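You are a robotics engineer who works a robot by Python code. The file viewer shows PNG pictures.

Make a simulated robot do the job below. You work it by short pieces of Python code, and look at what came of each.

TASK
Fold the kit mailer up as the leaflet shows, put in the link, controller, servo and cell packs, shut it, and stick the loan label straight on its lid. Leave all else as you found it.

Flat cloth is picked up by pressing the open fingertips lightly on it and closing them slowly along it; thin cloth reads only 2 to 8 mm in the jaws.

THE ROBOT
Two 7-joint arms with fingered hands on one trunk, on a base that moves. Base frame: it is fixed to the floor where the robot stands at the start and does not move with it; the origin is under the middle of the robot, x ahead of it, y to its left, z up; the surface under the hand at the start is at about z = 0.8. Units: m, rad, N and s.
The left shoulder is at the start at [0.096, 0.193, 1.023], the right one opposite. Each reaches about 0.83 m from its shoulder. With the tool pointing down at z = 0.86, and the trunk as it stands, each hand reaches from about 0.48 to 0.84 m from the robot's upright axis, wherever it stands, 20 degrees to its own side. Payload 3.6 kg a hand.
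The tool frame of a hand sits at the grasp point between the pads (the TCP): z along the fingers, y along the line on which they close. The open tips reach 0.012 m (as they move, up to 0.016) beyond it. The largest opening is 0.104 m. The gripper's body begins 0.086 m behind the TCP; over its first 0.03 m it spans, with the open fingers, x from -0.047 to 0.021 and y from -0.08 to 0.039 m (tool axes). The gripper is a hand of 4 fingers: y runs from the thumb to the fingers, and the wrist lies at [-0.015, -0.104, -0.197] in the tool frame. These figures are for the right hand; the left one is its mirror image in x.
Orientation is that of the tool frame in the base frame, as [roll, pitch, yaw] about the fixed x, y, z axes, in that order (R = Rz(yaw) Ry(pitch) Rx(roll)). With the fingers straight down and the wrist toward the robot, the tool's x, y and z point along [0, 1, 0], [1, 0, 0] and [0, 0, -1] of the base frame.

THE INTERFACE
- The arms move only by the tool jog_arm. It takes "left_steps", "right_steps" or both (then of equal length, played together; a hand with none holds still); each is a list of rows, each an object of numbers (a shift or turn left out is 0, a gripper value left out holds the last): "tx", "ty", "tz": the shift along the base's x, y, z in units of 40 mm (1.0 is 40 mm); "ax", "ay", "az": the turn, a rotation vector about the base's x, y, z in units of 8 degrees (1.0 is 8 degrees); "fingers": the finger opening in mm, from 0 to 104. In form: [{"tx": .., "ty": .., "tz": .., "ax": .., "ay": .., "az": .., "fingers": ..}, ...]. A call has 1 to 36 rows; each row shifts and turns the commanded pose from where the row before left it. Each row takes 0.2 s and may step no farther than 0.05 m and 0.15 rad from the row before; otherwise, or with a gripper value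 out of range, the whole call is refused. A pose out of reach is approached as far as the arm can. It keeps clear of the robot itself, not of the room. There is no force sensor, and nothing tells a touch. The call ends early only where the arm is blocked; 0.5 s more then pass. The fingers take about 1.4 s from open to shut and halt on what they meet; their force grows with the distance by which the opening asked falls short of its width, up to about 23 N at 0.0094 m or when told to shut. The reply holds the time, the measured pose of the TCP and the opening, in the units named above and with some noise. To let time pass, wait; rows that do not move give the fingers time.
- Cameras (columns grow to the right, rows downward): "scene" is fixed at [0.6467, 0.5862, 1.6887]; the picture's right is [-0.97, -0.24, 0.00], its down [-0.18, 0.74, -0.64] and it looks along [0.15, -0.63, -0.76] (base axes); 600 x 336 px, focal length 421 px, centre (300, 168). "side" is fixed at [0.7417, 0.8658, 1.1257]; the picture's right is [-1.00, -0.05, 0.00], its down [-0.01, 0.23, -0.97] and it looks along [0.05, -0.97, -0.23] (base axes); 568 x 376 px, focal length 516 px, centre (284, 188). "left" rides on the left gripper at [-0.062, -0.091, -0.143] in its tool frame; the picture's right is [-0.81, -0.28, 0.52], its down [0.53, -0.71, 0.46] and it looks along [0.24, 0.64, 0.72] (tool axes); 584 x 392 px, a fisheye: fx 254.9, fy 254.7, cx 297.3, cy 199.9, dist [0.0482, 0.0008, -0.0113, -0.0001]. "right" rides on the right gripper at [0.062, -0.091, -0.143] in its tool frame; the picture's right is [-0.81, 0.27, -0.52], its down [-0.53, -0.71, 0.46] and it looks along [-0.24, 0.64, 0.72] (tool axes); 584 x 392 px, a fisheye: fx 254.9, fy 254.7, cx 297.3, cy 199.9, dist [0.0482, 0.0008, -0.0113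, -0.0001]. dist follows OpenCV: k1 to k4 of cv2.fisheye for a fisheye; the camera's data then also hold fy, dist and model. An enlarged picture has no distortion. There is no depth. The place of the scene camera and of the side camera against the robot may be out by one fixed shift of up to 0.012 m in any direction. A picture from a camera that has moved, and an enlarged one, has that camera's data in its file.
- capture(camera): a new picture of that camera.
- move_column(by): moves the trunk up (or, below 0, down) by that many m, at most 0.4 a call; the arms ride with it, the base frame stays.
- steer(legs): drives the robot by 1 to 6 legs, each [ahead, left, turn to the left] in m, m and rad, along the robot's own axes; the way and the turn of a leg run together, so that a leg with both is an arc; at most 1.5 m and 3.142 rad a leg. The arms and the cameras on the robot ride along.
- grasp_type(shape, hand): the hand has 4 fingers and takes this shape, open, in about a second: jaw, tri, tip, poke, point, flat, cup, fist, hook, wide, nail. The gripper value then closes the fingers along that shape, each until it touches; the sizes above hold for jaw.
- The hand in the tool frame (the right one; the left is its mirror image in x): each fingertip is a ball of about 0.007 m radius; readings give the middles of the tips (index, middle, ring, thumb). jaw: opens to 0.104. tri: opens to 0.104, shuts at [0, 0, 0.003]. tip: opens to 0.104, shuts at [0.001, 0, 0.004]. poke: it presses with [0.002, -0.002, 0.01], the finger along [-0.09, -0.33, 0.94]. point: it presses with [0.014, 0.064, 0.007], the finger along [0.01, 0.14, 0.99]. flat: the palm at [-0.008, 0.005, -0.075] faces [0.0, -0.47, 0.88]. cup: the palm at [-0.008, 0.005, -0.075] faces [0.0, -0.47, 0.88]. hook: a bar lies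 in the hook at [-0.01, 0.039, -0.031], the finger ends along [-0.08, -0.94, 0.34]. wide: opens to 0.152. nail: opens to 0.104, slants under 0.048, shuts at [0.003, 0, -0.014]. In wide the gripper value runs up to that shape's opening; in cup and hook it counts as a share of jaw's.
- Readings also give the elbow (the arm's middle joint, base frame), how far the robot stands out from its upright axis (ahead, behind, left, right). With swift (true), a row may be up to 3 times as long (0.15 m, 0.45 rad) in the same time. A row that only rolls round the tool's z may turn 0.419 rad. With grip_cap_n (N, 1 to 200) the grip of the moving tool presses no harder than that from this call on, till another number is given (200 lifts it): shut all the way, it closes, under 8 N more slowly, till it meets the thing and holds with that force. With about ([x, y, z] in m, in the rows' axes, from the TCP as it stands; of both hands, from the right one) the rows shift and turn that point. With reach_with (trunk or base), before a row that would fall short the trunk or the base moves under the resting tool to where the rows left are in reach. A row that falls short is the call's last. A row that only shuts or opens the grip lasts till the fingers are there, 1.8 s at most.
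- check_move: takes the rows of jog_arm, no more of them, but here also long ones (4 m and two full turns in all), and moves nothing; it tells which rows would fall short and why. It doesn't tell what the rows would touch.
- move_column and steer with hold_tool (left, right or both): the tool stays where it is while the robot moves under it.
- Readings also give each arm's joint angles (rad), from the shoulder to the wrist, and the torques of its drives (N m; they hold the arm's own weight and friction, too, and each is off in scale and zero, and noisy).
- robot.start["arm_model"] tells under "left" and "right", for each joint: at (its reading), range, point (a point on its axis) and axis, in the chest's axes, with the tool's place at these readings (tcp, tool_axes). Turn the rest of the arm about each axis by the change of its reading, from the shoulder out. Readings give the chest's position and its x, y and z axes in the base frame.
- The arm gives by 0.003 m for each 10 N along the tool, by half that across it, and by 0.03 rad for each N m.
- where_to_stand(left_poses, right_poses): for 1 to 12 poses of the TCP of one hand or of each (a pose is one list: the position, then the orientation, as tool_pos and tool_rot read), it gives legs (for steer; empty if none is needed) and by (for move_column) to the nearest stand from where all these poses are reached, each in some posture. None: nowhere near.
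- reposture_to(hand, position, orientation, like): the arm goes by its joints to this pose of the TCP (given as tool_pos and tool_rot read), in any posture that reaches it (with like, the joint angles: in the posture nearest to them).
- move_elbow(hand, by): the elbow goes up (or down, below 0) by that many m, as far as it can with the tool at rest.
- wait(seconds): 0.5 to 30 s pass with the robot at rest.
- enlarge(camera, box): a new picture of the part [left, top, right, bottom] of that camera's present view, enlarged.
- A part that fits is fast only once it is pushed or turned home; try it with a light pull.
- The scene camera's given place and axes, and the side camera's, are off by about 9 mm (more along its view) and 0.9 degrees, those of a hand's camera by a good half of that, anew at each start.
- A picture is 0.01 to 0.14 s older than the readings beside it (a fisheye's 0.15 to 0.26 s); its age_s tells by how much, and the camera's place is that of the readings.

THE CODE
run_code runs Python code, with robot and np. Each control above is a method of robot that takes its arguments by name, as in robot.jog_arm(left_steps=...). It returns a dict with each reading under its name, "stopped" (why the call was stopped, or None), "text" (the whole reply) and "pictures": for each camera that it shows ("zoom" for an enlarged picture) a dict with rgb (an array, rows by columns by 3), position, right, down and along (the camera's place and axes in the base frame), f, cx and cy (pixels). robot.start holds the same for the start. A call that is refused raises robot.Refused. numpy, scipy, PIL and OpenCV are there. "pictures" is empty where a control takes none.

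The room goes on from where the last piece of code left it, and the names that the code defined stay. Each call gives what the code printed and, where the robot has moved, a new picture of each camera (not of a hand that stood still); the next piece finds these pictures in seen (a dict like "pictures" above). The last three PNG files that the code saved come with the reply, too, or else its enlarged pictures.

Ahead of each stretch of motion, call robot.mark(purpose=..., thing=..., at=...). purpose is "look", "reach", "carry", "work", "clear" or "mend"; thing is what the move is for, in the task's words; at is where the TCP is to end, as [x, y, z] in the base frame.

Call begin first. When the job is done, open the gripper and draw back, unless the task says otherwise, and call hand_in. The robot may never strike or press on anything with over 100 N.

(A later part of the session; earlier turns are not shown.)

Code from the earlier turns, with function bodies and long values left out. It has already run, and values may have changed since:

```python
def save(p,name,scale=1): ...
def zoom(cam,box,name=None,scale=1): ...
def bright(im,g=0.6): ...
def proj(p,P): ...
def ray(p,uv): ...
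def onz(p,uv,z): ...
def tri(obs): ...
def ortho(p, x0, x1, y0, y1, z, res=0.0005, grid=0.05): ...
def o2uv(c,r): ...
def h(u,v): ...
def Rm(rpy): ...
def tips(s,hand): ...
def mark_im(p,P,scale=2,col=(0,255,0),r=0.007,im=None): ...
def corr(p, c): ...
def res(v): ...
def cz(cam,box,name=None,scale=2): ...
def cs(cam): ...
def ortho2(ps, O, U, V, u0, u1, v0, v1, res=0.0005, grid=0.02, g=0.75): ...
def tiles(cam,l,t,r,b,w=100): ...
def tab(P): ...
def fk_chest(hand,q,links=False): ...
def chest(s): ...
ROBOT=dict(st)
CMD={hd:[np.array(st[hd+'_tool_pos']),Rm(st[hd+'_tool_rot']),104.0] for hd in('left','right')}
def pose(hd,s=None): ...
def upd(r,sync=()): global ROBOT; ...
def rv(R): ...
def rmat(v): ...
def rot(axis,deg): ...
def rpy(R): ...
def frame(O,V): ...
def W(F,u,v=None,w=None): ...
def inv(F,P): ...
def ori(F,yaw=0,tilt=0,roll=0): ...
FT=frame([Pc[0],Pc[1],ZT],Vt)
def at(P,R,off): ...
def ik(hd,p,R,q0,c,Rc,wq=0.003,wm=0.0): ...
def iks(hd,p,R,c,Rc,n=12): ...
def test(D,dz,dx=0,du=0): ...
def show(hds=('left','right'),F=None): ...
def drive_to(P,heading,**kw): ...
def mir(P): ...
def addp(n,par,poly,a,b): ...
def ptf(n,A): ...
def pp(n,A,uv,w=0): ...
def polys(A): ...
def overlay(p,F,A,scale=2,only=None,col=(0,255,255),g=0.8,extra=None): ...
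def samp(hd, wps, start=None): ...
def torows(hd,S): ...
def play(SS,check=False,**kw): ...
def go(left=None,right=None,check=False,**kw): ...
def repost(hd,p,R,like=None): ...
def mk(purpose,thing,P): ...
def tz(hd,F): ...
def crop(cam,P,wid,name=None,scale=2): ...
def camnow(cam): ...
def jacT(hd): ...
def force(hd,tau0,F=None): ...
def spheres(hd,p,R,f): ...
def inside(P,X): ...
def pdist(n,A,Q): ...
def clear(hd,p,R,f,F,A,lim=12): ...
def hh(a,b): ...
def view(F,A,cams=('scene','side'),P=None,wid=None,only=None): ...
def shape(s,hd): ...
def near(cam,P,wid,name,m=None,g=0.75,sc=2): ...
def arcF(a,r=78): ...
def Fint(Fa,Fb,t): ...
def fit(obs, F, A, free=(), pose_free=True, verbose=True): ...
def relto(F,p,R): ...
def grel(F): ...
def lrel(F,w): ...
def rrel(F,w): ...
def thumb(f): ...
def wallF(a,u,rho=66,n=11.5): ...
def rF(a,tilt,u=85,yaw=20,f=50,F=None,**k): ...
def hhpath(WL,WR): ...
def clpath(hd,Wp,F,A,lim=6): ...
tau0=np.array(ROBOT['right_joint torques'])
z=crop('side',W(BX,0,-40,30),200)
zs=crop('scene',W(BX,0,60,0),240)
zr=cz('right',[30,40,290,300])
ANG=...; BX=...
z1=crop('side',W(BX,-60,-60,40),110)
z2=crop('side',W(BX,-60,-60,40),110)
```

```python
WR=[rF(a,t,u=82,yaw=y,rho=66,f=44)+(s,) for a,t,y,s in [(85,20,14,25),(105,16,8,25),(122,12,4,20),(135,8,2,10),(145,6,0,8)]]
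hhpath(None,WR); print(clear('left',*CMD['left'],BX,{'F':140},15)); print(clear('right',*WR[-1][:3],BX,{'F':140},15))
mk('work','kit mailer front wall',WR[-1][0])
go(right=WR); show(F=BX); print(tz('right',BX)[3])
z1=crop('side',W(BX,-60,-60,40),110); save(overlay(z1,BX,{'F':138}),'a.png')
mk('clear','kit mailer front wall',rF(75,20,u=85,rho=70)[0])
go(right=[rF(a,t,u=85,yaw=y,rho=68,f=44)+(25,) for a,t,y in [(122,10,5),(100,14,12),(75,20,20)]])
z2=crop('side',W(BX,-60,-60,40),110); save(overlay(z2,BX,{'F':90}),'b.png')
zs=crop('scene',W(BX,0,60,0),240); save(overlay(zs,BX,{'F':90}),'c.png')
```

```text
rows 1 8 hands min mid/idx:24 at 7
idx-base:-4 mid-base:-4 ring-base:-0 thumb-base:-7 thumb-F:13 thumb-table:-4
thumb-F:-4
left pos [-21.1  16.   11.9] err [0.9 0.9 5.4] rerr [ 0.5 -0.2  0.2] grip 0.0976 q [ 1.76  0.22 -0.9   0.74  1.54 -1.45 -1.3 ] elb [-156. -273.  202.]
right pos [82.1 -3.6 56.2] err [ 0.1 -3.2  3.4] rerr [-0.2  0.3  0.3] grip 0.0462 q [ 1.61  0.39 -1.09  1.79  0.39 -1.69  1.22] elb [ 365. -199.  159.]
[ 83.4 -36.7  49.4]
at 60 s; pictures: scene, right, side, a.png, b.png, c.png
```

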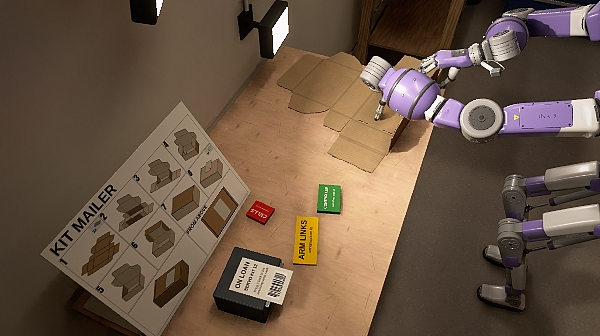

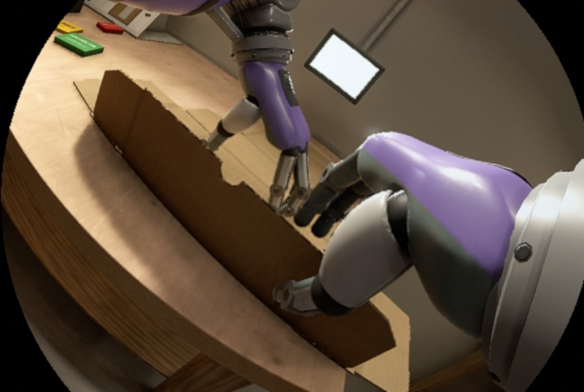

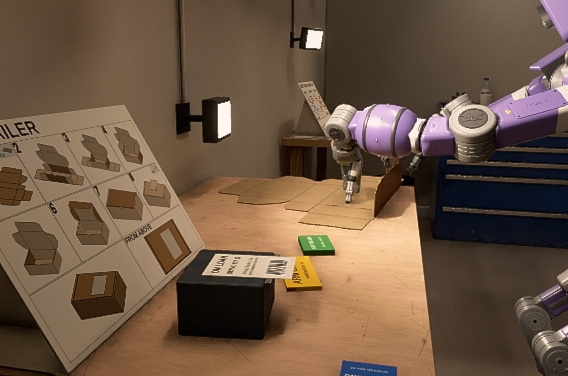

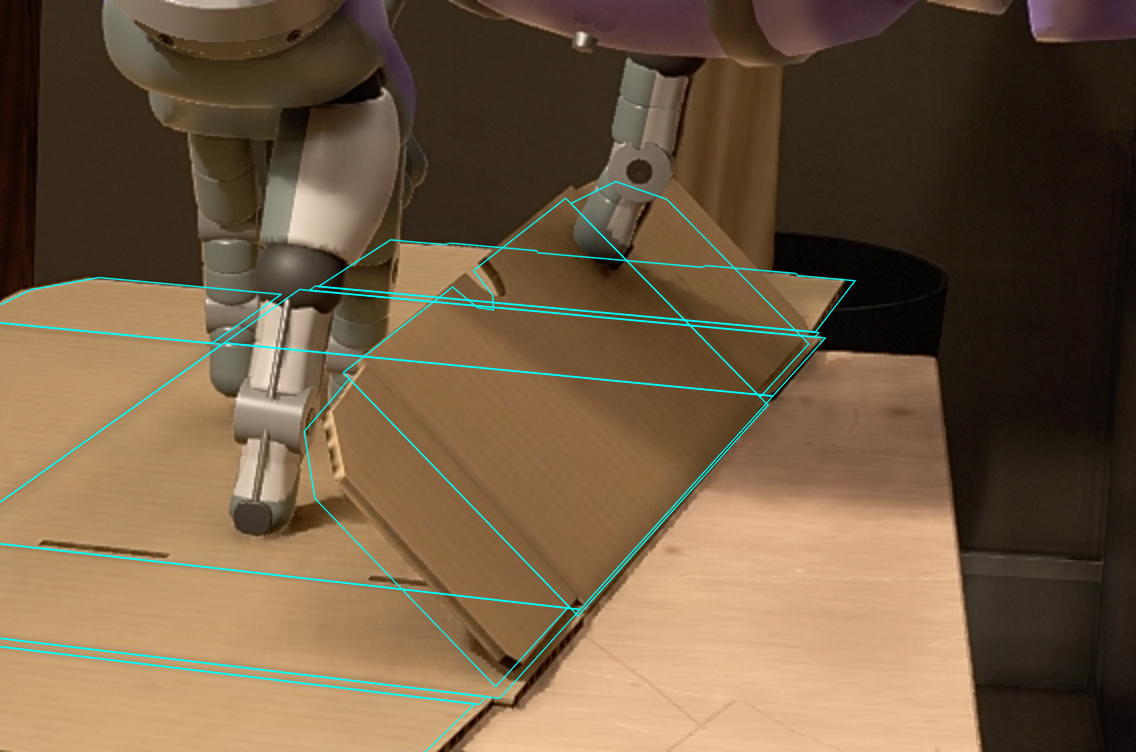

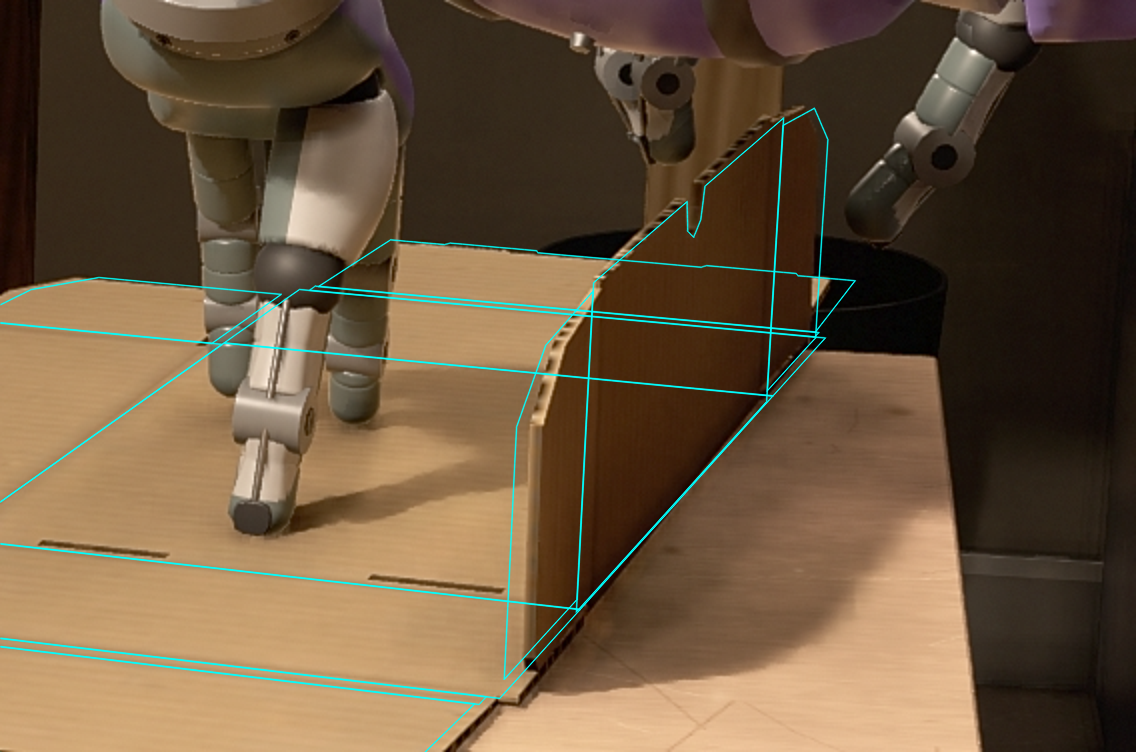

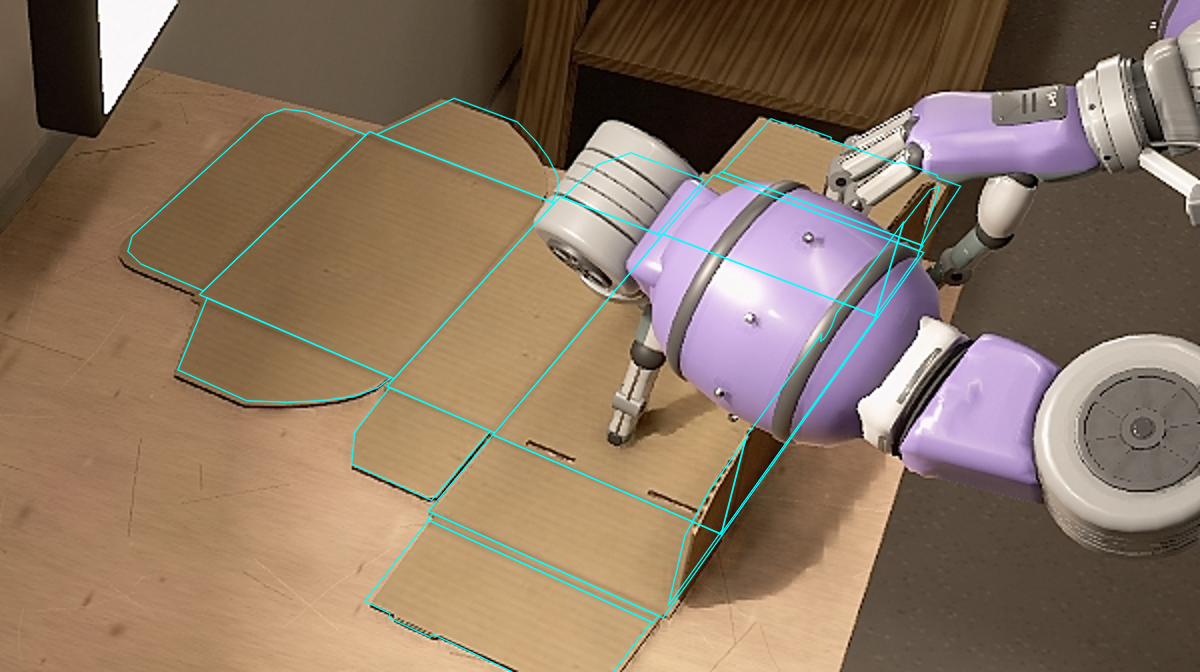

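```python
BX,ANG=fit([(zs,'base',(-280,71),(370,605)),(zs,'base',(-176,272),(174,375)),(zs,'base',(176,272),(445,98)),(zs,'base',(280,71),(758,117)),(zs,'base',(-188,136),(351,466)),(z2,'eFL',(-188,-137),(531,426)),(z2,'F',(-116,-155),(594,276))],BX,{'F':90},['F'])
Rc0=np.array([[0.8415,0,-0.5403],[0,1,0],[0.5403,0,0.8415]]).T
def stand(F,u,v,phi,dz=0):
    hd=np.arctan2(F['M'][1,1],F['M'][0,1])+np.radians(phi); Rz=rot([0,0,1],np.degrees(hd)); P=W(F,u,v,0); P[2]=0
    return P+Rz@[0.066,0,1.11+dz],Rz@Rc0,P,hd
def touch(hd,R,f,F,A,panel,uv,tags=('idx','mid','ring','thumb'),side=-1):
    # put the TCP over the point uv of the panel, on its outer (-1) or inner (+1) side, with the fingers just touching
    Rp,t=ptf(panel,A); n=F['M']@Rp[:,2]*side; P=W(F,pp(panel,A,uv,-2.5 if side<0 else 0))
    C,r,tg=spheres(hd,P,R,f); L=(C-P)@R*1000; m=np.isin(tg,tags)&(L[:,2]>-25)
    d=((C[m]-P)@n*1000-r[m]).min(); return P-n*d/1000
def lidA(a,fr=1,rho=180): 
    A=dict(ANG); A['B']=a; A['lid']=min(1,a/40)*fr*45*(rho-77)/rho*232/215; return A
PH=[ # alpha, load, u, yaw, tilt
(0,0,160,85,82),(8,1,152,85,82),(16,1,135,88,82),(26,1,110,92,80),(38,1,85,97,76),(52,1,70,102,70),(68,1,60,106,62),(84,1,55,106,56),(100,1,50,104,50),(118,1,50,98,44),(134,1,50,90,38)]
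def phpose(a,fr,u,yaw,tilt,rho=180,F=None):
    F=F or BX; A=lidA(a,fr,rho); R=ori(F,yaw,tilt); return touch('right',R,6,F,A,'lid',(u,77+rho)),R,A
def ikpath(hd,poses,c,Rc,q0,F=None):
    q=np.array(q0)
    for p,R in poses:
        q,e,el=ik(hd,p,R,q,c,Rc,0.002,0.003); print('   ',round(e*1000,1),q.round(2),inv(F or BX,el).round())
    return q
for ph in PH:
    p,R,A=phpose(*ph); print(ph[0],inv(BX,p).round(),clear('right',p,R,6,BX,A,8))
c,Rc,P,hdg=stand(BX,310,-380,38); print(inv(FT,P).round())
ikpath('right',[phpose(*ph)[:2] for ph in PH],c,Rc,[1.3,0.6,-1.2,1.5,0.5,-1.0,0.5])
LH1=(W(BX,20,-15,8),ori(BX,-75,0.5),104); LH2=(W(BX,-232,0,8),ori(BX,-20,-0.5),104)
ikpath('left',[LH1[:2],LH2[:2]],c,Rc,ROBOT['left_joint angles'])
for a in (70,80,90): print(a,clear('left',*LH1,BX,lidA(a),15))
for a in (90,105,120,134): print(a,clear('left',*LH2,BX,lidA(a),25))
```

```text
fit [ 0.4  2.   1.2 90. ] res mm [-0.7 -0.2  0.7 -0.  -1.4  0.6  1.2 -1.3  0.4  0.6 -0.9 -0.2  0.6  1.1] table [-174.9  143.3    2.5] -9.4
0 [160. 257. -44.] idx-dR:4 mid-dR:-2 ring-dR:7
8 [152. 263.  -5.] idx-dR:-4 mid-dR:-6 idx-table:5
16 [135. 259.  35.] idx-dR:-11 mid-dR:-3
26 [110. 243.  80.] idx-lid:8 idx-dR:-10 mid-dR:3 palm-dR:2
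38 [ 85. 206. 127.] idx-lid:-3 mid-lid:8 idx-tuck:6 mid-tuck:8 idx-dR:-5 palm-dR:6
52 [ 70. 162. 157.] idx-lid:-1 idx-tuck:0 idx-dR:3
68 [ 60. 113. 174.] idx-lid:0 thumb-lid:7
84 [ 55.  62. 177.] idx-lid:0 thumb-lid:3
100 [ 50.  12. 165.] idx-lid:2 thumb-lid:-0
118 [ 50. -35. 139.] idx-lid:6 thumb-lid:0
134 [ 50. -69. 103.] thumb-lid:-0
[  69. -282. -798.]
    10.7 [ 1.25  0.5  -1.09  0.21  0.44  1.67  0.78] [393.  33.  85.]
    0.0 [ 1.23  0.63 -1.02  0.51  0.4   1.51  0.77] [433.  43.  97.]
    0.0 [ 1.22  0.74 -0.98  0.77  0.37  1.36  0.8 ] [461.  50. 112.]
    0.0 [ 1.25  0.83 -0.97  1.03  0.34  1.18  0.84] [484.  58. 131.]
    0.0 [ 1.29  0.94 -0.98  1.32  0.3   0.97  0.91] [508.  65. 156.]
    0.0 [ 1.37  1.03 -1.03  1.54  0.22  0.81  1.03] [524.  72. 181.]
    0.0 [ 1.49  1.1  -1.12  1.76  0.1   0.63  1.19] [535.  77. 209.]
    0.0 [ 1.57  1.16 -1.2   1.99  0.01  0.41  1.29] [546.  77. 226.]
    0.0 [ 1.71  1.18 -1.39  2.19 -0.06  0.14  1.36] [546.  81. 243.]
    0.1 [ 1.74  1.14 -1.5   2.4   0.04 -0.23  1.23] [536.  85. 239.]
    5.2 [ 1.6   1.01 -1.48  2.51  0.   -0.63  1.18] [506.  86. 202.]
    0.0 [ 1.6   0.48 -1.1   1.61  1.65 -1.4  -1.  ] [-146. -308.  162.]
    0.0 [ 1.65  0.69 -0.99  1.22  1.52 -1.15 -0.69] [-178. -362.  192.]
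70 idx-base:-3 mid-base:-4 ring-base:0 thumb-base:-4 thumb-table:-2
80 idx-base:-3 mid-base:-4 ring-base:0 thumb-base:-4 thumb-table:-2
90 idx-base:-3 mid-base:-4 ring-base:0 thumb-base:-4 palm-lid:14 wrist-lid:-7 wrist-tuck:-11 wrist-dL:1 thumb-table:-2
90 idx-eBL:20 idx-SL:0 mid-SL:16 idx-TL:-4 mid-TL:10 idx-IL:-5 mid-IL:-5 ring-IL:-1 thumb-IL:-3 mid-table:-3
105 idx-eBL:18 mid-eBL:23 idx-SL:0 mid-SL:16 idx-TL:-4 mid-TL:10 idx-IL:-5 mid-IL:-5 ring-IL:-1 thumb-IL:-3 mid-table:-3
120 idx-eBL:11 mid-eBL:23 idx-SL:0 mid-SL:16 idx-TL:-4 mid-TL:10 idx-IL:-5 mid-IL:-5 ring-IL:-1 thumb-IL:-3 mid-table:-3
134 idx-eBL:9 mid-eBL:24 idx-SL:0 mid-SL:16 idx-TL:-4 mid-TL:10 idx-IL:-5 mid-IL:-5 ring-IL:-1 thumb-IL:-3 mid-table:-3
at 60 s; pictures: none, as the robot has not moved
```

```python
WL=[(CMD['left'][0]+[0,0,0.04],None,None,25),(W(BX,-10,-10,125),ori(BX,-90,0),104)]
WR=[(W(BX,150,-115,120),ori(BX,35,35),25),(W(BX,250,-40,130),ori(BX,48,50),6)]
hhpath(WL,WR); clpath('left',WL,BX,ANG); clpath('right',WR,BX,ANG)
go(left=WL,right=WR,check=True)
mk('reach','kit mailer back wall',W(BX,200,240,-50))
go(left=WL,right=WR)
c,Rc,P,hdg=stand(BX,305,-372,38)
def ride(fn):
    # the commanded poses ride with the base
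    old={hd:pose(hd) for hd in CMD}; r=fn()
    for hd in CMD:
        p,R=pose(hd); dR=R@old[hd][1].T
        CMD[hd][0]=p+dR@(CMD[hd][0]-old[hd][0]); CMD[hd][1]=dR@CMD[hd][1]
    return r
r=ride(lambda:drive_to(P,hdg)); print(r['robot x, y, heading'],P,hdg,r['stopped']); show(F=BX)
```

```text
rows 5 7 hands min idx/idx:90 at 0
left 7 rows: every row is in reach
left fingertips at the last pose, as now bent (base frame): [[0.587, -0.508, 0.921], [0.602, -0.517, 0.921], [0.616, -0.522, 0.925], [0.63, -0.401, 0.923]]
right 7 rows: right hand would fall short: row 3 (row 3: joint 4 at its end (1 is at the shoulder); short by 0.019 m and 0.07 rad; another posture of the arm reaches the last pose; with reach_with the robot looks for a place from which the rows are in reach)
right fingertips at the last pose, as now bent (base frame): [[0.514, -0.677, 0.95], [0.523, -0.692, 0.95], [0.528, -0.707, 0.953], [0.483, -0.702, 0.905]]
[0.1701, -0.6353, 0.332] [ 0.16612086 -0.64044113  0.        ] 0.3425409504955951 None
left pos [-117.9   94.1   74.8] err [-12.7  10.8 -51.7] rerr [ 0.4 -0.9  4.1] grip 0.1033 q [ 1.84  0.27 -0.92  0.87  1.59 -1.54 -1.18] elb [-133. -222.  228.]
right pos [ 69.2  64.1 110.9] err [ -68.8 -112.3  -19.5] rerr [ -6.8 -16.3 -15.5] grip 0.0242 q [ 1.41  1.03 -1.13  2.51  0.13 -1.09  1.18] elb [514.  85. 186.]
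at 65 s; pictures: scene, right, left, side
```

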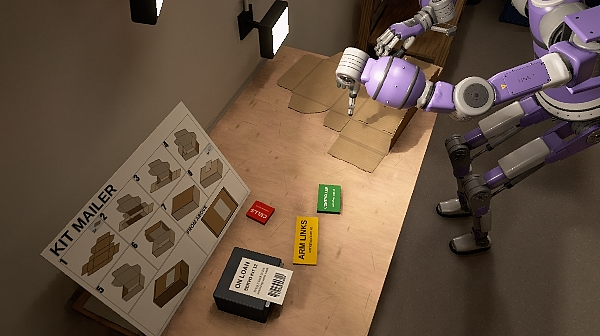

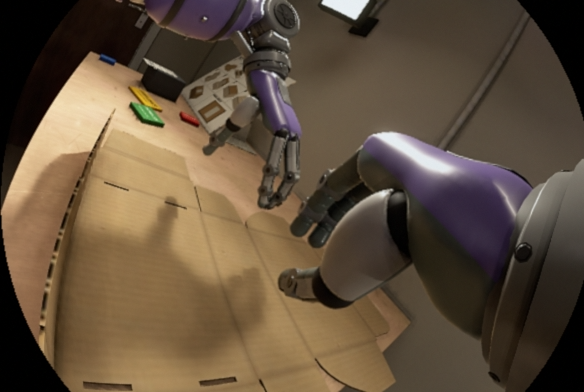

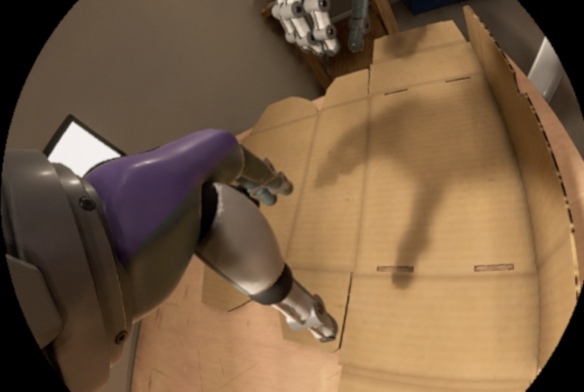

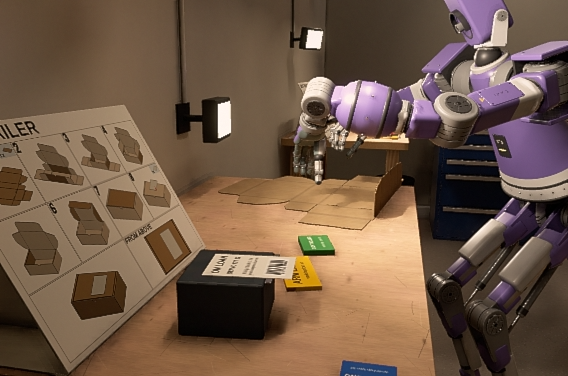

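```python
for hd in CMD: CMD[hd][0],CMD[hd][1]=pose(hd)
CMD['right'][2]=25.
def play(SS,check=False,force_=False,**kw):
    n=max(len(S) for S in SS.values())
    SS={hd:S+[S[-1]]*(n-len(S)) for hd,S in SS.items()}
    k=int(np.ceil(n/36))
    args={hd+'_steps':torows(hd,(S[k-1::k]+([S[-1]] if n%k else []))[:36]) for hd,S in SS.items()}
    t=robot.check_move(**args)['text']; bad='short' in t
    if check or bad: print(n,'rows:',' | '.join(l for l in t.split('\n') if 'fingertips' not in l))
    if check: return not bad
    if bad and not force_: raise RuntimeError('would fall short; nothing moved')
    for i in range(0,n,36):
        args={hd+'_steps':torows(hd,S[i:i+36]) for hd,S in SS.items()}
        r=upd(robot.jog_arm(**args,**kw)); off=False
        for hd,S in SS.items():
            CMD[hd]=list(S[min(i+35,n-1)]); p,R=pose(hd)
            if np.linalg.norm(p-CMD[hd][0])>0.016 or np.linalg.norm(rv(R@CMD[hd][1].T))>0.08: off=True
        if r.get('stopped') or off or 'short' in r['text']:
            print(r['text'][:700])
            for hd in SS: CMD[hd][0],CMD[hd][1]=pose(hd)
            raise RuntimeError('the move ended early')
    return r
zs=crop('scene',W(BX,0,60,0),240); save(overlay(zs,BX,ANG),'a.png')
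z2=crop('side',W(BX,0,40,40),220); save(overlay(z2,BX,ANG),'b.png')
print(ROBOT['chest position'],c)
```

```text
[0.2298, -0.6148, 1.1106] [ 0.22828654 -0.61827295  1.11      ]
at 65 s; pictures: a.png, b.png
```

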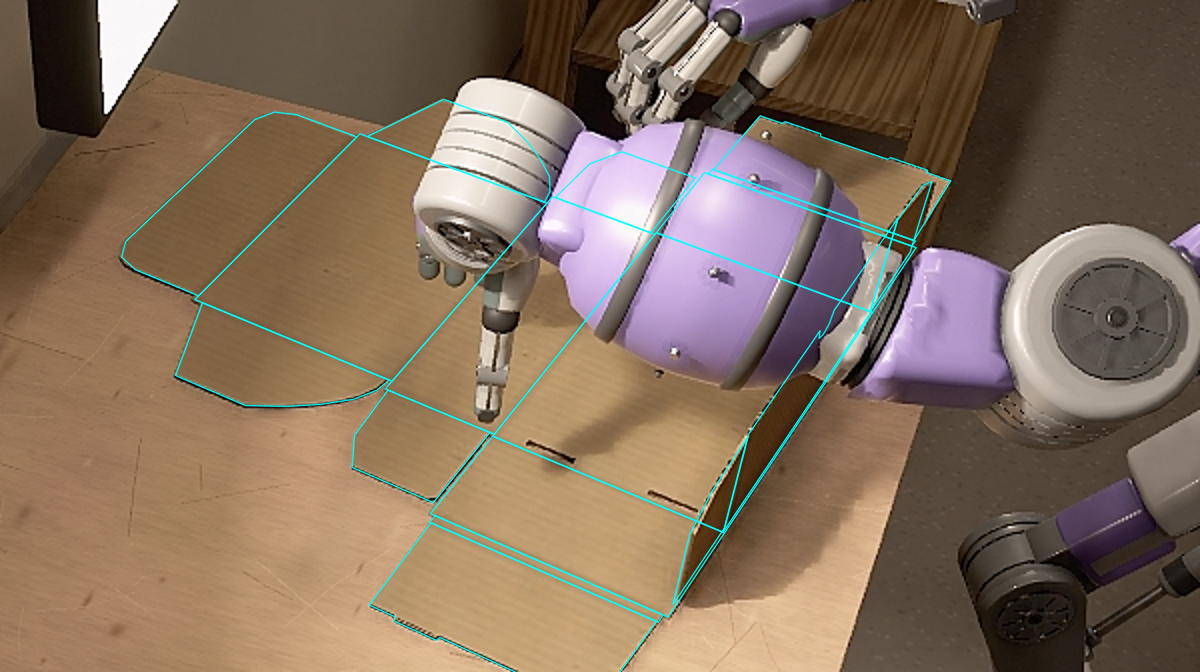

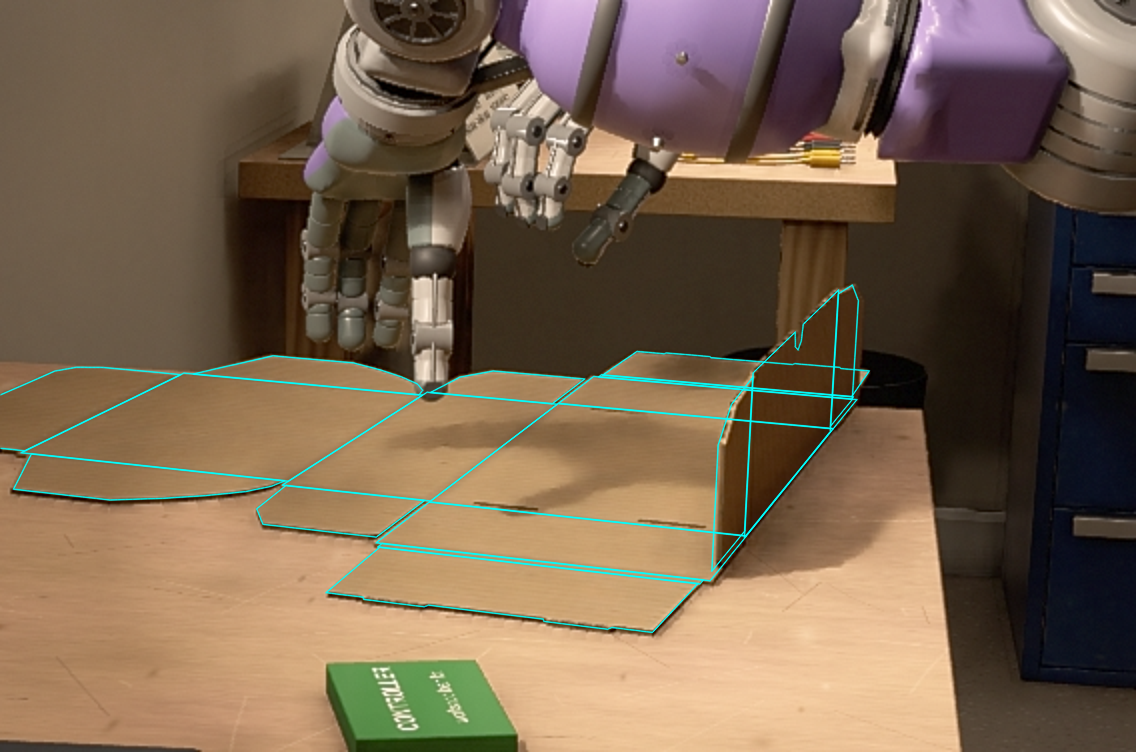

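```python
LH1=(W(BX,20,-9,7.5),ori(BX,-80,0.5),104)
PH=[(0,0,158,76,76),(8,1,152,80,78),(16,1,138,86,80),(26,1,112,92,80),(38,1,85,99,76),(52,1,65,104,70),(66,1,55,107,63),(80,1,50,108,57)]
p0,R0_,_=phpose(*PH[0]); print(inv(BX,p0))
Pst=W(BX,158,250,-50)
WR=[(W(BX,190,200,70),ori(BX,70,58),6),(W(BX,215,240,5),ori(BX,74,72),6),(W(BX,205,240,-48),R0_,6),(Pst,R0_,6,20)]
WL=[(W(BX,-20,10,62),ori(BX,-75,0),104),(LH1[0]+[0,0,0.02],LH1[1],104),LH1+(8,)]
hhpath(WL,WR); clpath('left',WL,BX,ANG); clpath('right',WR,BX,ANG)
for a in (70,80,85): print(a,clear('left',*LH1,BX,lidA(a),15))
go(left=WL,right=WR+[phpose(*ph)[:2] for ph in PH[1:]],check=True)
```

```text
[158.         257.         -45.99803978]
rows 9 14 hands min mid/idx:97 at 1
  left 7 idx-base:3 mid-base:2 thumb-base:2 thumb-table:5
  left 8 idx-base:-4 mid-base:-4 ring-base:-0 thumb-base:-5 thumb-table:-2
  right 13 idx-dR:1 mid-dR:-4 ring-dR:4 idx-table:5
70 idx-base:-4 mid-base:-4 ring-base:-0 thumb-base:-5 thumb-table:-2
80 idx-base:-4 mid-base:-4 ring-base:-0 thumb-base:-5 thumb-table:-2
85 idx-base:-4 mid-base:-4 ring-base:-0 thumb-base:-5 wrist-lid:-4 wrist-tuck:-4 wrist-dL:3 thumb-table:-2
28 rows: right hand would fall short: row 6, 7, 8, 9, 11, 15, 16, 17, 18, 20 (row 6: joint 7 at its end (1 is at the shoulder); short by 0.017 m and 0.052 rad; another posture of the arm reaches the last pose; with reach_with the robot looks for a place from which the rows are in reach)
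at 65 s; pictures: scene, side
```

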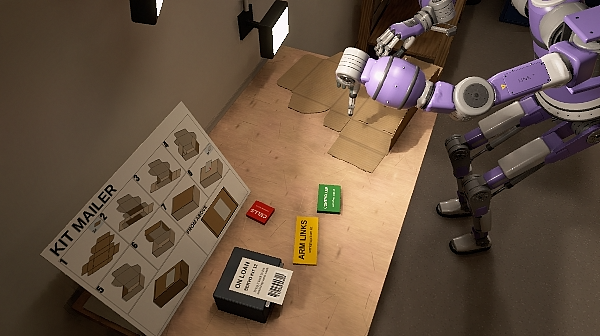

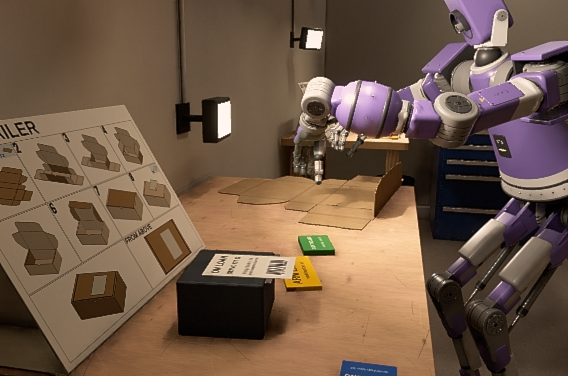

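```python
def fkw(hd,q):
    c,Rc=chest(ROBOT); p,R=fk_chest(hd,q); return c+Rc@p,Rc@R
def jpath(hd,q1,F,A,f,n=10,lim=20):
    q0=np.array(ROBOT[hd+'_joint angles'])
    for t in np.linspace(0,1,n+1):
        p,R=fkw(hd,q0+(q1-q0)*t); print(inv(F,p).round(),clear(hd,p,R,f,F,A,lim))
Pa=W(BX,222,240,15); Ra=ori(BX,75,72)
c,Rc=chest(ROBOT)
qa,e,el=ik('right',Pa,Ra,[1.25,0.7,-1.05,0.9,0.4,1.2,0.8],c,Rc,0.002,0.003); print(qa,e)
jpath('right',qa,BX,ANG,25)
PH2=[(38,0,70,105,72),(52,0.4,55,106,70),(66,1,50,107,64),(84,1,45,108,58),(100,1,40,108,54),(118,1,35,108,52),(134,1,30,108,52)]
for ph in PH2:
    p,R,A=phpose(*ph); print(ph[0],inv(BX,p).round(),clear('right',p,R,6,BX,A,8))
ikpath('right',[phpose(*ph)[:2] for ph in PH+PH2],c,Rc,qa);
```

```text
[ 0.84801277  1.13579142 -0.91691852  1.35233027  0.68264822  1.07963315
  0.44048453] 3.841781264533098e-05
[ 71.  63. 111.] 
[59. 71. 84.] 
[52. 80. 61.] 
[51. 92. 42.] 
[ 56. 107.  27.] thumb-base:18 thumb-B:4 thumb-table:7
[ 66. 125.  16.] idx-B:18 mid-B:15 ring-B:15 thumb-B:-8 mid-lid:18 ring-lid:15 thumb-eBR:10 thumb-table:-5
[ 83. 147.   8.] idx-B:13 mid-B:11 thumb-B:-10 idx-lid:15 mid-lid:9 ring-lid:9 thumb-lid:2 thumb-eBR:-6 thumb-dR:4 thumb-table:-9
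[107. 171.   5.] idx-B:15 thumb-B:5 idx-lid:11 mid-lid:7 ring-lid:7 thumb-lid:3 thumb-eBR:2 cam-IR:9 idx-dR:16 mid-dR:12 ring-dR:9 thumb-dR:-7 thumb-table:-10
[138. 195.   5.] idx-lid:18 mid-lid:17 cam-IR:18 idx-dR:12 mid-dR:9 ring-dR:9 thumb-dR:-2 thumb-table:-9
[176. 219.   8.] idx-dR:16 mid-dR:15 ring-dR:15 thumb-dR:1
[222. 240.  15.] 
38 [ 70. 240.  82.] idx-lid:-10 mid-lid:-7 idx-tuck:4 mid-tuck:-7 ring-tuck:6 idx-dR:-11 mid-dR:-0 palm-dR:-2
52 [ 55. 195. 139.] idx-lid:-4 idx-tuck:-3 mid-tuck:6 idx-dR:2
66 [ 50. 120. 173.] idx-lid:0 thumb-lid:8
84 [ 45.  62. 177.] idx-lid:-0 thumb-lid:3
100 [ 40.  13. 165.] idx-lid:2 thumb-lid:-0
118 [ 35. -35. 139.] idx-lid:7 thumb-lid:-0
134 [ 30. -68. 104.] thumb-lid:-0
    0.1 [ 1.04  0.76 -0.99  0.84  0.51  1.25  0.54] [483.  30.  90.]
    0.0 [ 1.09  0.8  -0.96  0.9   0.46  1.25  0.63] [487.  41. 103.]
    0.0 [ 1.15  0.82 -0.96  0.94  0.4   1.26  0.74] [485.  51. 116.]
    0.0 [ 1.21  0.86 -0.96  1.09  0.35  1.17  0.83] [490.  62. 132.]
    0.0 [ 1.29  0.95 -0.99  1.33  0.28  1.01  0.94] [505.  72. 158.]
    0.0 [ 1.37  1.02 -1.04  1.55  0.2   0.84  1.05] [516.  79. 182.]
    0.0 [ 1.47  1.09 -1.11  1.74  0.09  0.67  1.19] [527.  83. 205.]
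    0.0 [ 1.56  1.14 -1.19  1.93 -0.01  0.49  1.31] [536.  85. 223.]
    0.1 [ 1.45  0.72 -1.07  0.8   0.09  1.31  1.1 ] [426.  86. 150.]
    0.0 [ 1.43  0.9  -1.05  1.28  0.1   1.    1.14] [479.  87. 170.]
    0.0 [ 1.43  1.06 -1.06  1.73  0.07  0.67  1.2 ] [522.  82. 197.]
    0.0 [ 1.5   1.12 -1.14  1.97 -0.01  0.45  1.28] [534.  83. 214.]
    0.0 [ 1.55  1.13 -1.24  2.14 -0.07  0.26  1.32] [534.  84. 219.]
    0.0 [ 1.49  1.09 -1.29  2.25 -0.11  0.1   1.27] [526.  83. 203.]
    0.0 [ 1.32  1.01 -1.24  2.27 -0.17  0.03  1.18] [517.  71. 167.]
at 65 s; pictures: none, as the robot has not moved
```

```python
Pa=W(BX,225,240,120); Ra=ori(BX,75,74)
qa,e,el=ik('right',Pa,Ra,[1.4,1.0,-1.05,1.4,0.3,0.9,0.9],c,Rc,0.002,0.003); print(qa,e)
jpath('right',qa,BX,ANG,25,lim=40)
q0=np.array(ROBOT['right_joint angles']); pe=CMD['right'][0]-fkw('right',q0)[0]
WR=[(fkw('right',q0+(qa-q0)*t)[0]+pe*(1-t),fkw('right',q0+(qa-q0)*t)[1],25-19*t,45,8) for t in np.linspace(0,1,9)[1:]]
WR+=[(W(BX,215,243,5),ori(BX,75,75),6),(W(BX,207,245,-50),R0_,6),(W(BX,160,252,-54),R0_,6,20)]
go(left=WL,right=WR+[phpose(*ph)[:2] for ph in PH[1:]],check=True)
```

```text
[ 1.03111173  1.40184464 -1.06698972  1.65569573  0.91749321  1.00699867
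  0.37212555] 4.143940962506676e-05
[ 71.  63. 111.] 
[66. 65. 86.] 
[66. 68. 67.] 
[70. 75. 54.] thumb-base:33 thumb-B:33 thumb-table:35
[77. 86. 47.] thumb-base:26 thumb-B:25 thumb-eBR:33 thumb-SR:35 thumb-table:28
[ 87. 102.  47.] thumb-base:30 thumb-B:24 thumb-eBR:27 thumb-SR:33 thumb-table:26
[103. 124.  52.] thumb-B:27 thumb-eBR:28 thumb-table:30
[123. 150.  62.] thumb-B:39 thumb-eBR:36 thumb-dR:39 thumb-table:39
[150. 179.  77.] 
[184. 210.  96.] 
[225. 240. 120.] 
35 rows: every row is in reach
at 65 s; pictures: scene, side
```

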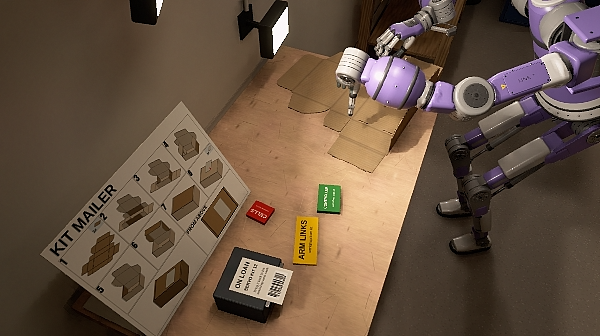

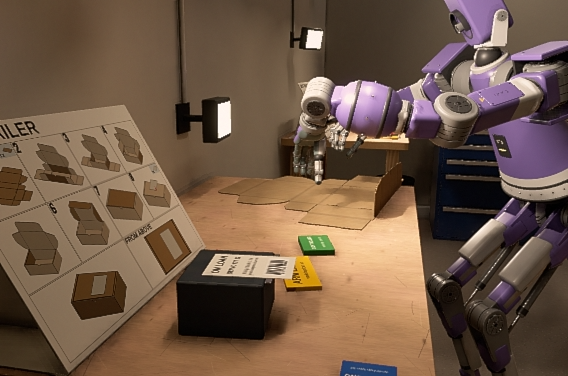

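```python
WL=[(W(BX,-90,40,80),ori(BX,-68,0),104,10),(W(BX,-10,-5,55),ori(BX,-78,0),104,18),(LH1[0]+[0,0,0.02],LH1[1],104,20),LH1+(8,)]
hhpath(WL,WR); clpath('left',WL,BX,ANG); clpath('right',WR,BX,ANG)
mk('reach','kit mailer back wall',WR[-1][0])
go(left=WL,right=WR); show(F=BX); print(tz('left',BX),tz('right',BX))
near('scene',W(BX,160,230,0),110,'a.png')
```

```text
rows 19 21 hands min idx/idx:85 at 2
  left 17 idx-base:3 mid-base:2 thumb-base:2 thumb-table:5
  left 18 idx-base:-4 mid-base:-4 ring-base:-0 thumb-base:-5 thumb-table:-2
  right 20 idx-dR:5 mid-dR:1
left pos [21.5 -8.4 11.9] err [1.5 0.6 4.4] rerr [ 0.6 -0.8  0.3] grip 0.1021 q [ 1.53  0.43 -0.98  1.61  1.6  -1.52 -1.05] elb [-138. -293.  140.]
right pos [161.8 252.6 -55. ] err [ 1.8  0.6 -1. ] rerr [-0.   0.1  0.2] grip 0.0052 q [ 0.92  0.66 -0.62  0.82  0.17  1.23  0.67] elb [479.   9.  66.]
[[ 79.2  -4.8  10.4]
 [ 77.6  12.7  10.5]
 [ 75.9  28.7  12.9]
 [-37.4 -19.9   8.3]] [[154.  248.4 -46.4]
 [158.3 264.5 -46. ]
 [166.9 279.1 -44.1]
 [160.9 251.9 -65.7]]
at 69 s; pictures: scene, right, left, side, a.png
```

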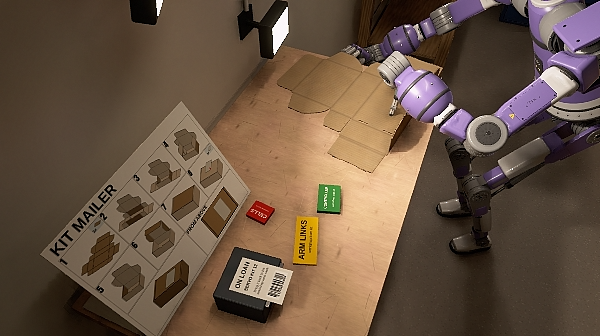

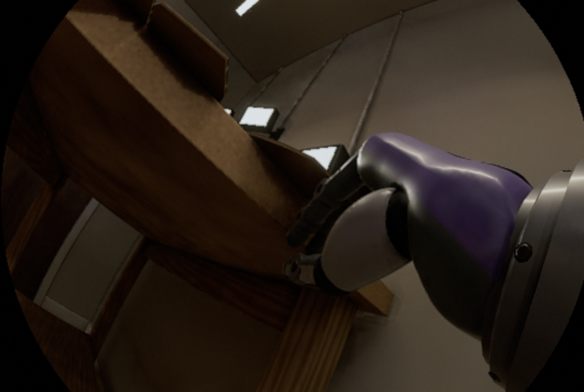

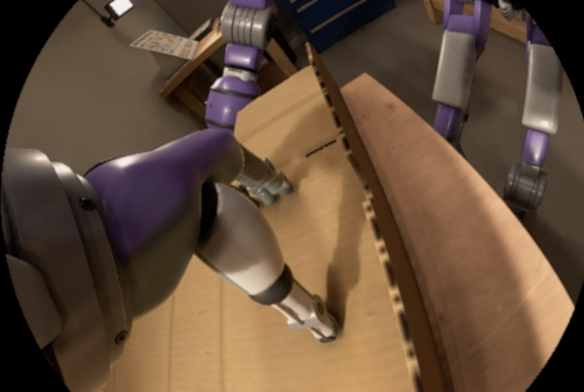

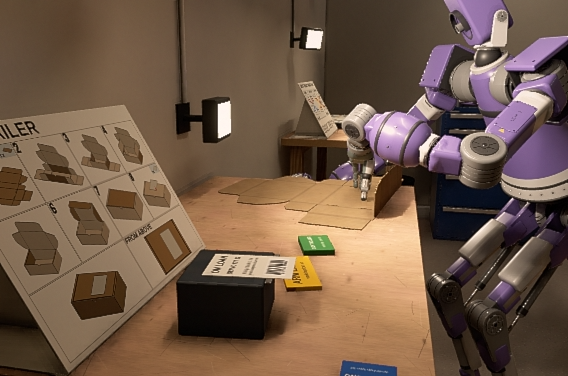

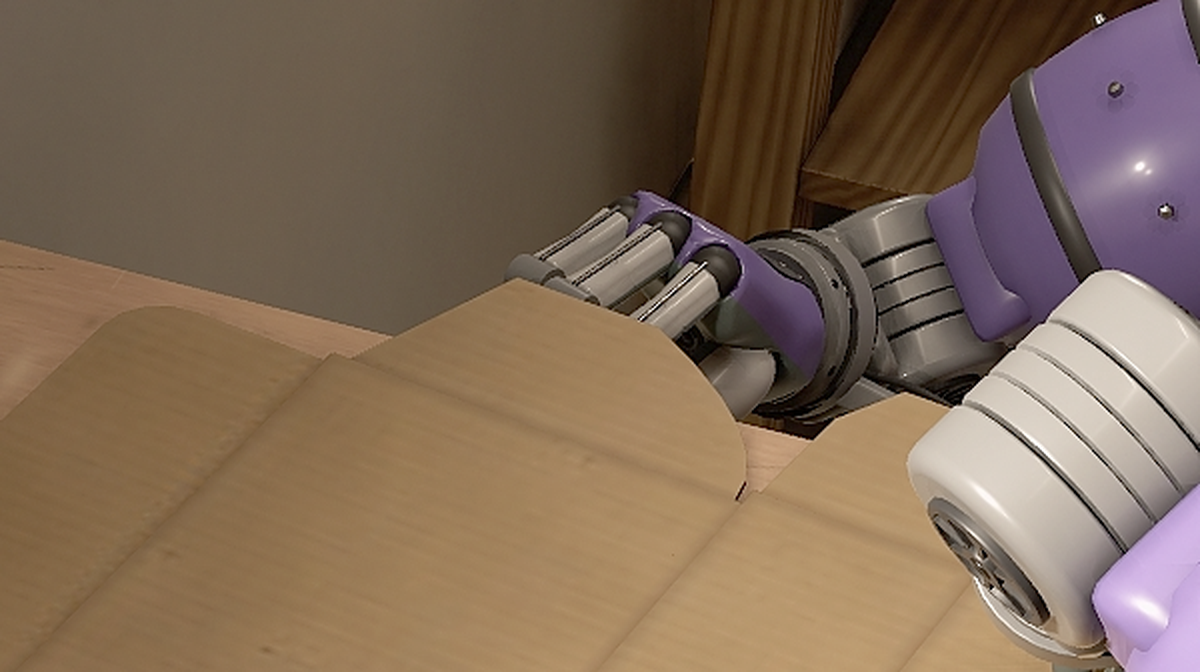

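```python
mk('work','kit mailer back wall',phpose(*PH[-1])[0])
go(right=[(W(BX,158,254,-30),ori(BX,78,77),None,15)]+[phpose(*ph)[:2]+(None,15) for ph in PH[1:5]],left=[(CMD['left'][0]-[0,0,0.002],None,None)]); show(F=BX)
A=lidA(38)
z2=crop('side',W(BX,0,120,90),260); save(overlay(z2,BX,A),'b.png')
zs=crop('scene',W(BX,0,100,50),240); save(overlay(zs,BX,A),'a.png')
```

```text
left pos [21.5 -7.6 12.4] err [1.5 1.4 6.9] rerr [ 0.7 -1.   0.5] grip 0.0955 q [ 1.52  0.43 -0.98  1.61  1.6  -1.52 -1.06] elb [-141. -292.  144.]
right pos [ 87.1 206.1 126.7] err [ 2.1  0.2 -1. ] rerr [-0.3  0.2 -0.2] grip 0.0052 q [ 1.14  0.88 -0.73  1.33  0.07  0.99  1.08] elb [498.  60. 132.]
at 74 s; pictures: scene, right, left, side, b.png, a.png
```

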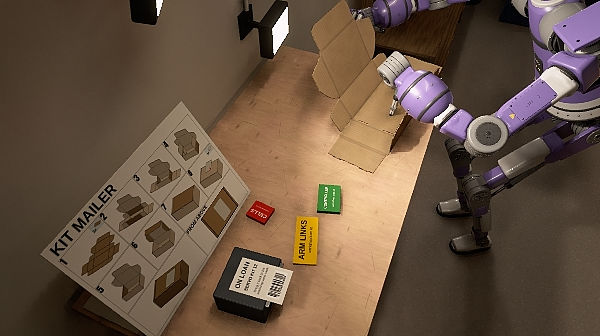

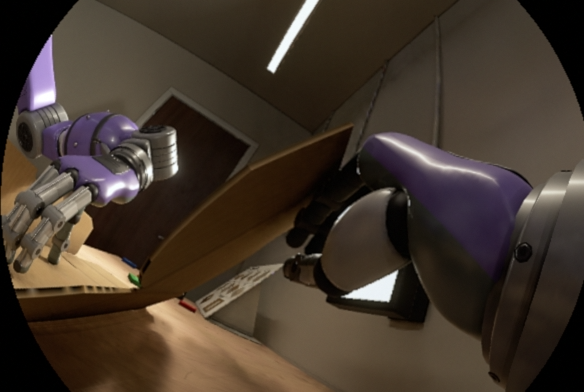

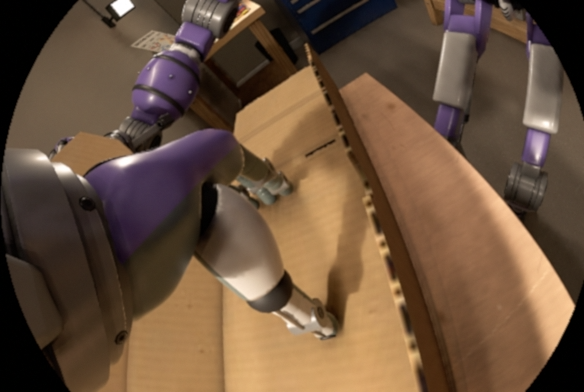

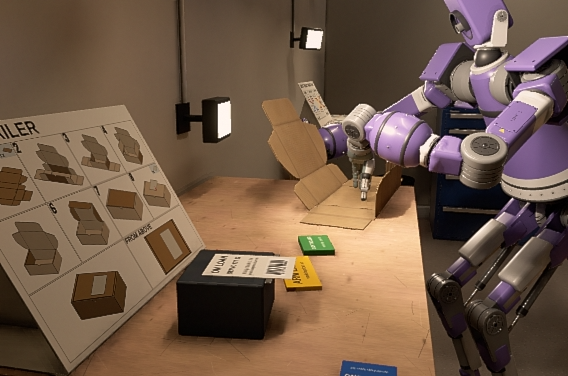

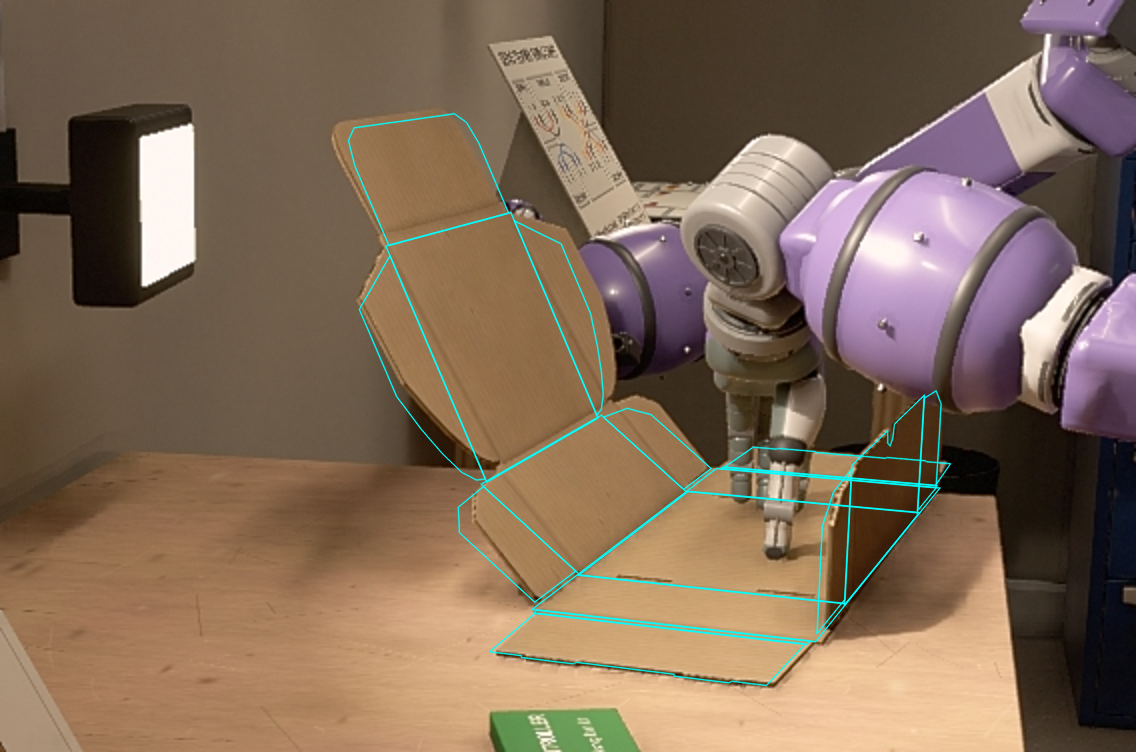

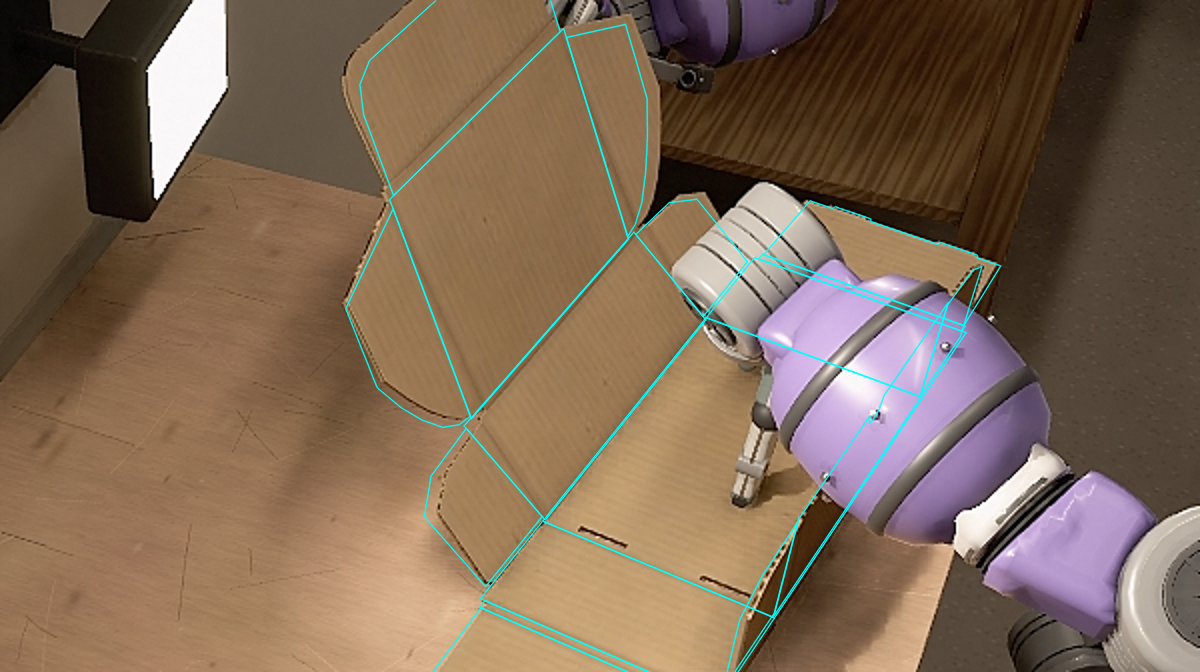

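```python
go(right=[phpose(*ph)[:2]+(None,18) for ph in PH[5:]]); show(F=BX)
A=lidA(80)
z2=crop('side',W(BX,0,60,110),260); save(overlay(z2,BX,A),'a.png')
```

```text
left pos [22.  -6.2 12.7] err [2.  2.8 7.2] rerr [ 0.9 -0.9  0.2] grip 0.1064 q [ 1.53  0.43 -0.98  1.61  1.6  -1.52 -1.06] elb [-138. -294.  140.]
right pos [ 51.9  75.7 180. ] err [1.9 1.  2.3] rerr [-0.1  0.3  0.2] grip 0.0056 q [ 1.41  1.11 -1.    1.93 -0.19  0.5   1.47] elb [536.  79. 204.]
at 78 s; pictures: scene, right, left, side, a.png
```

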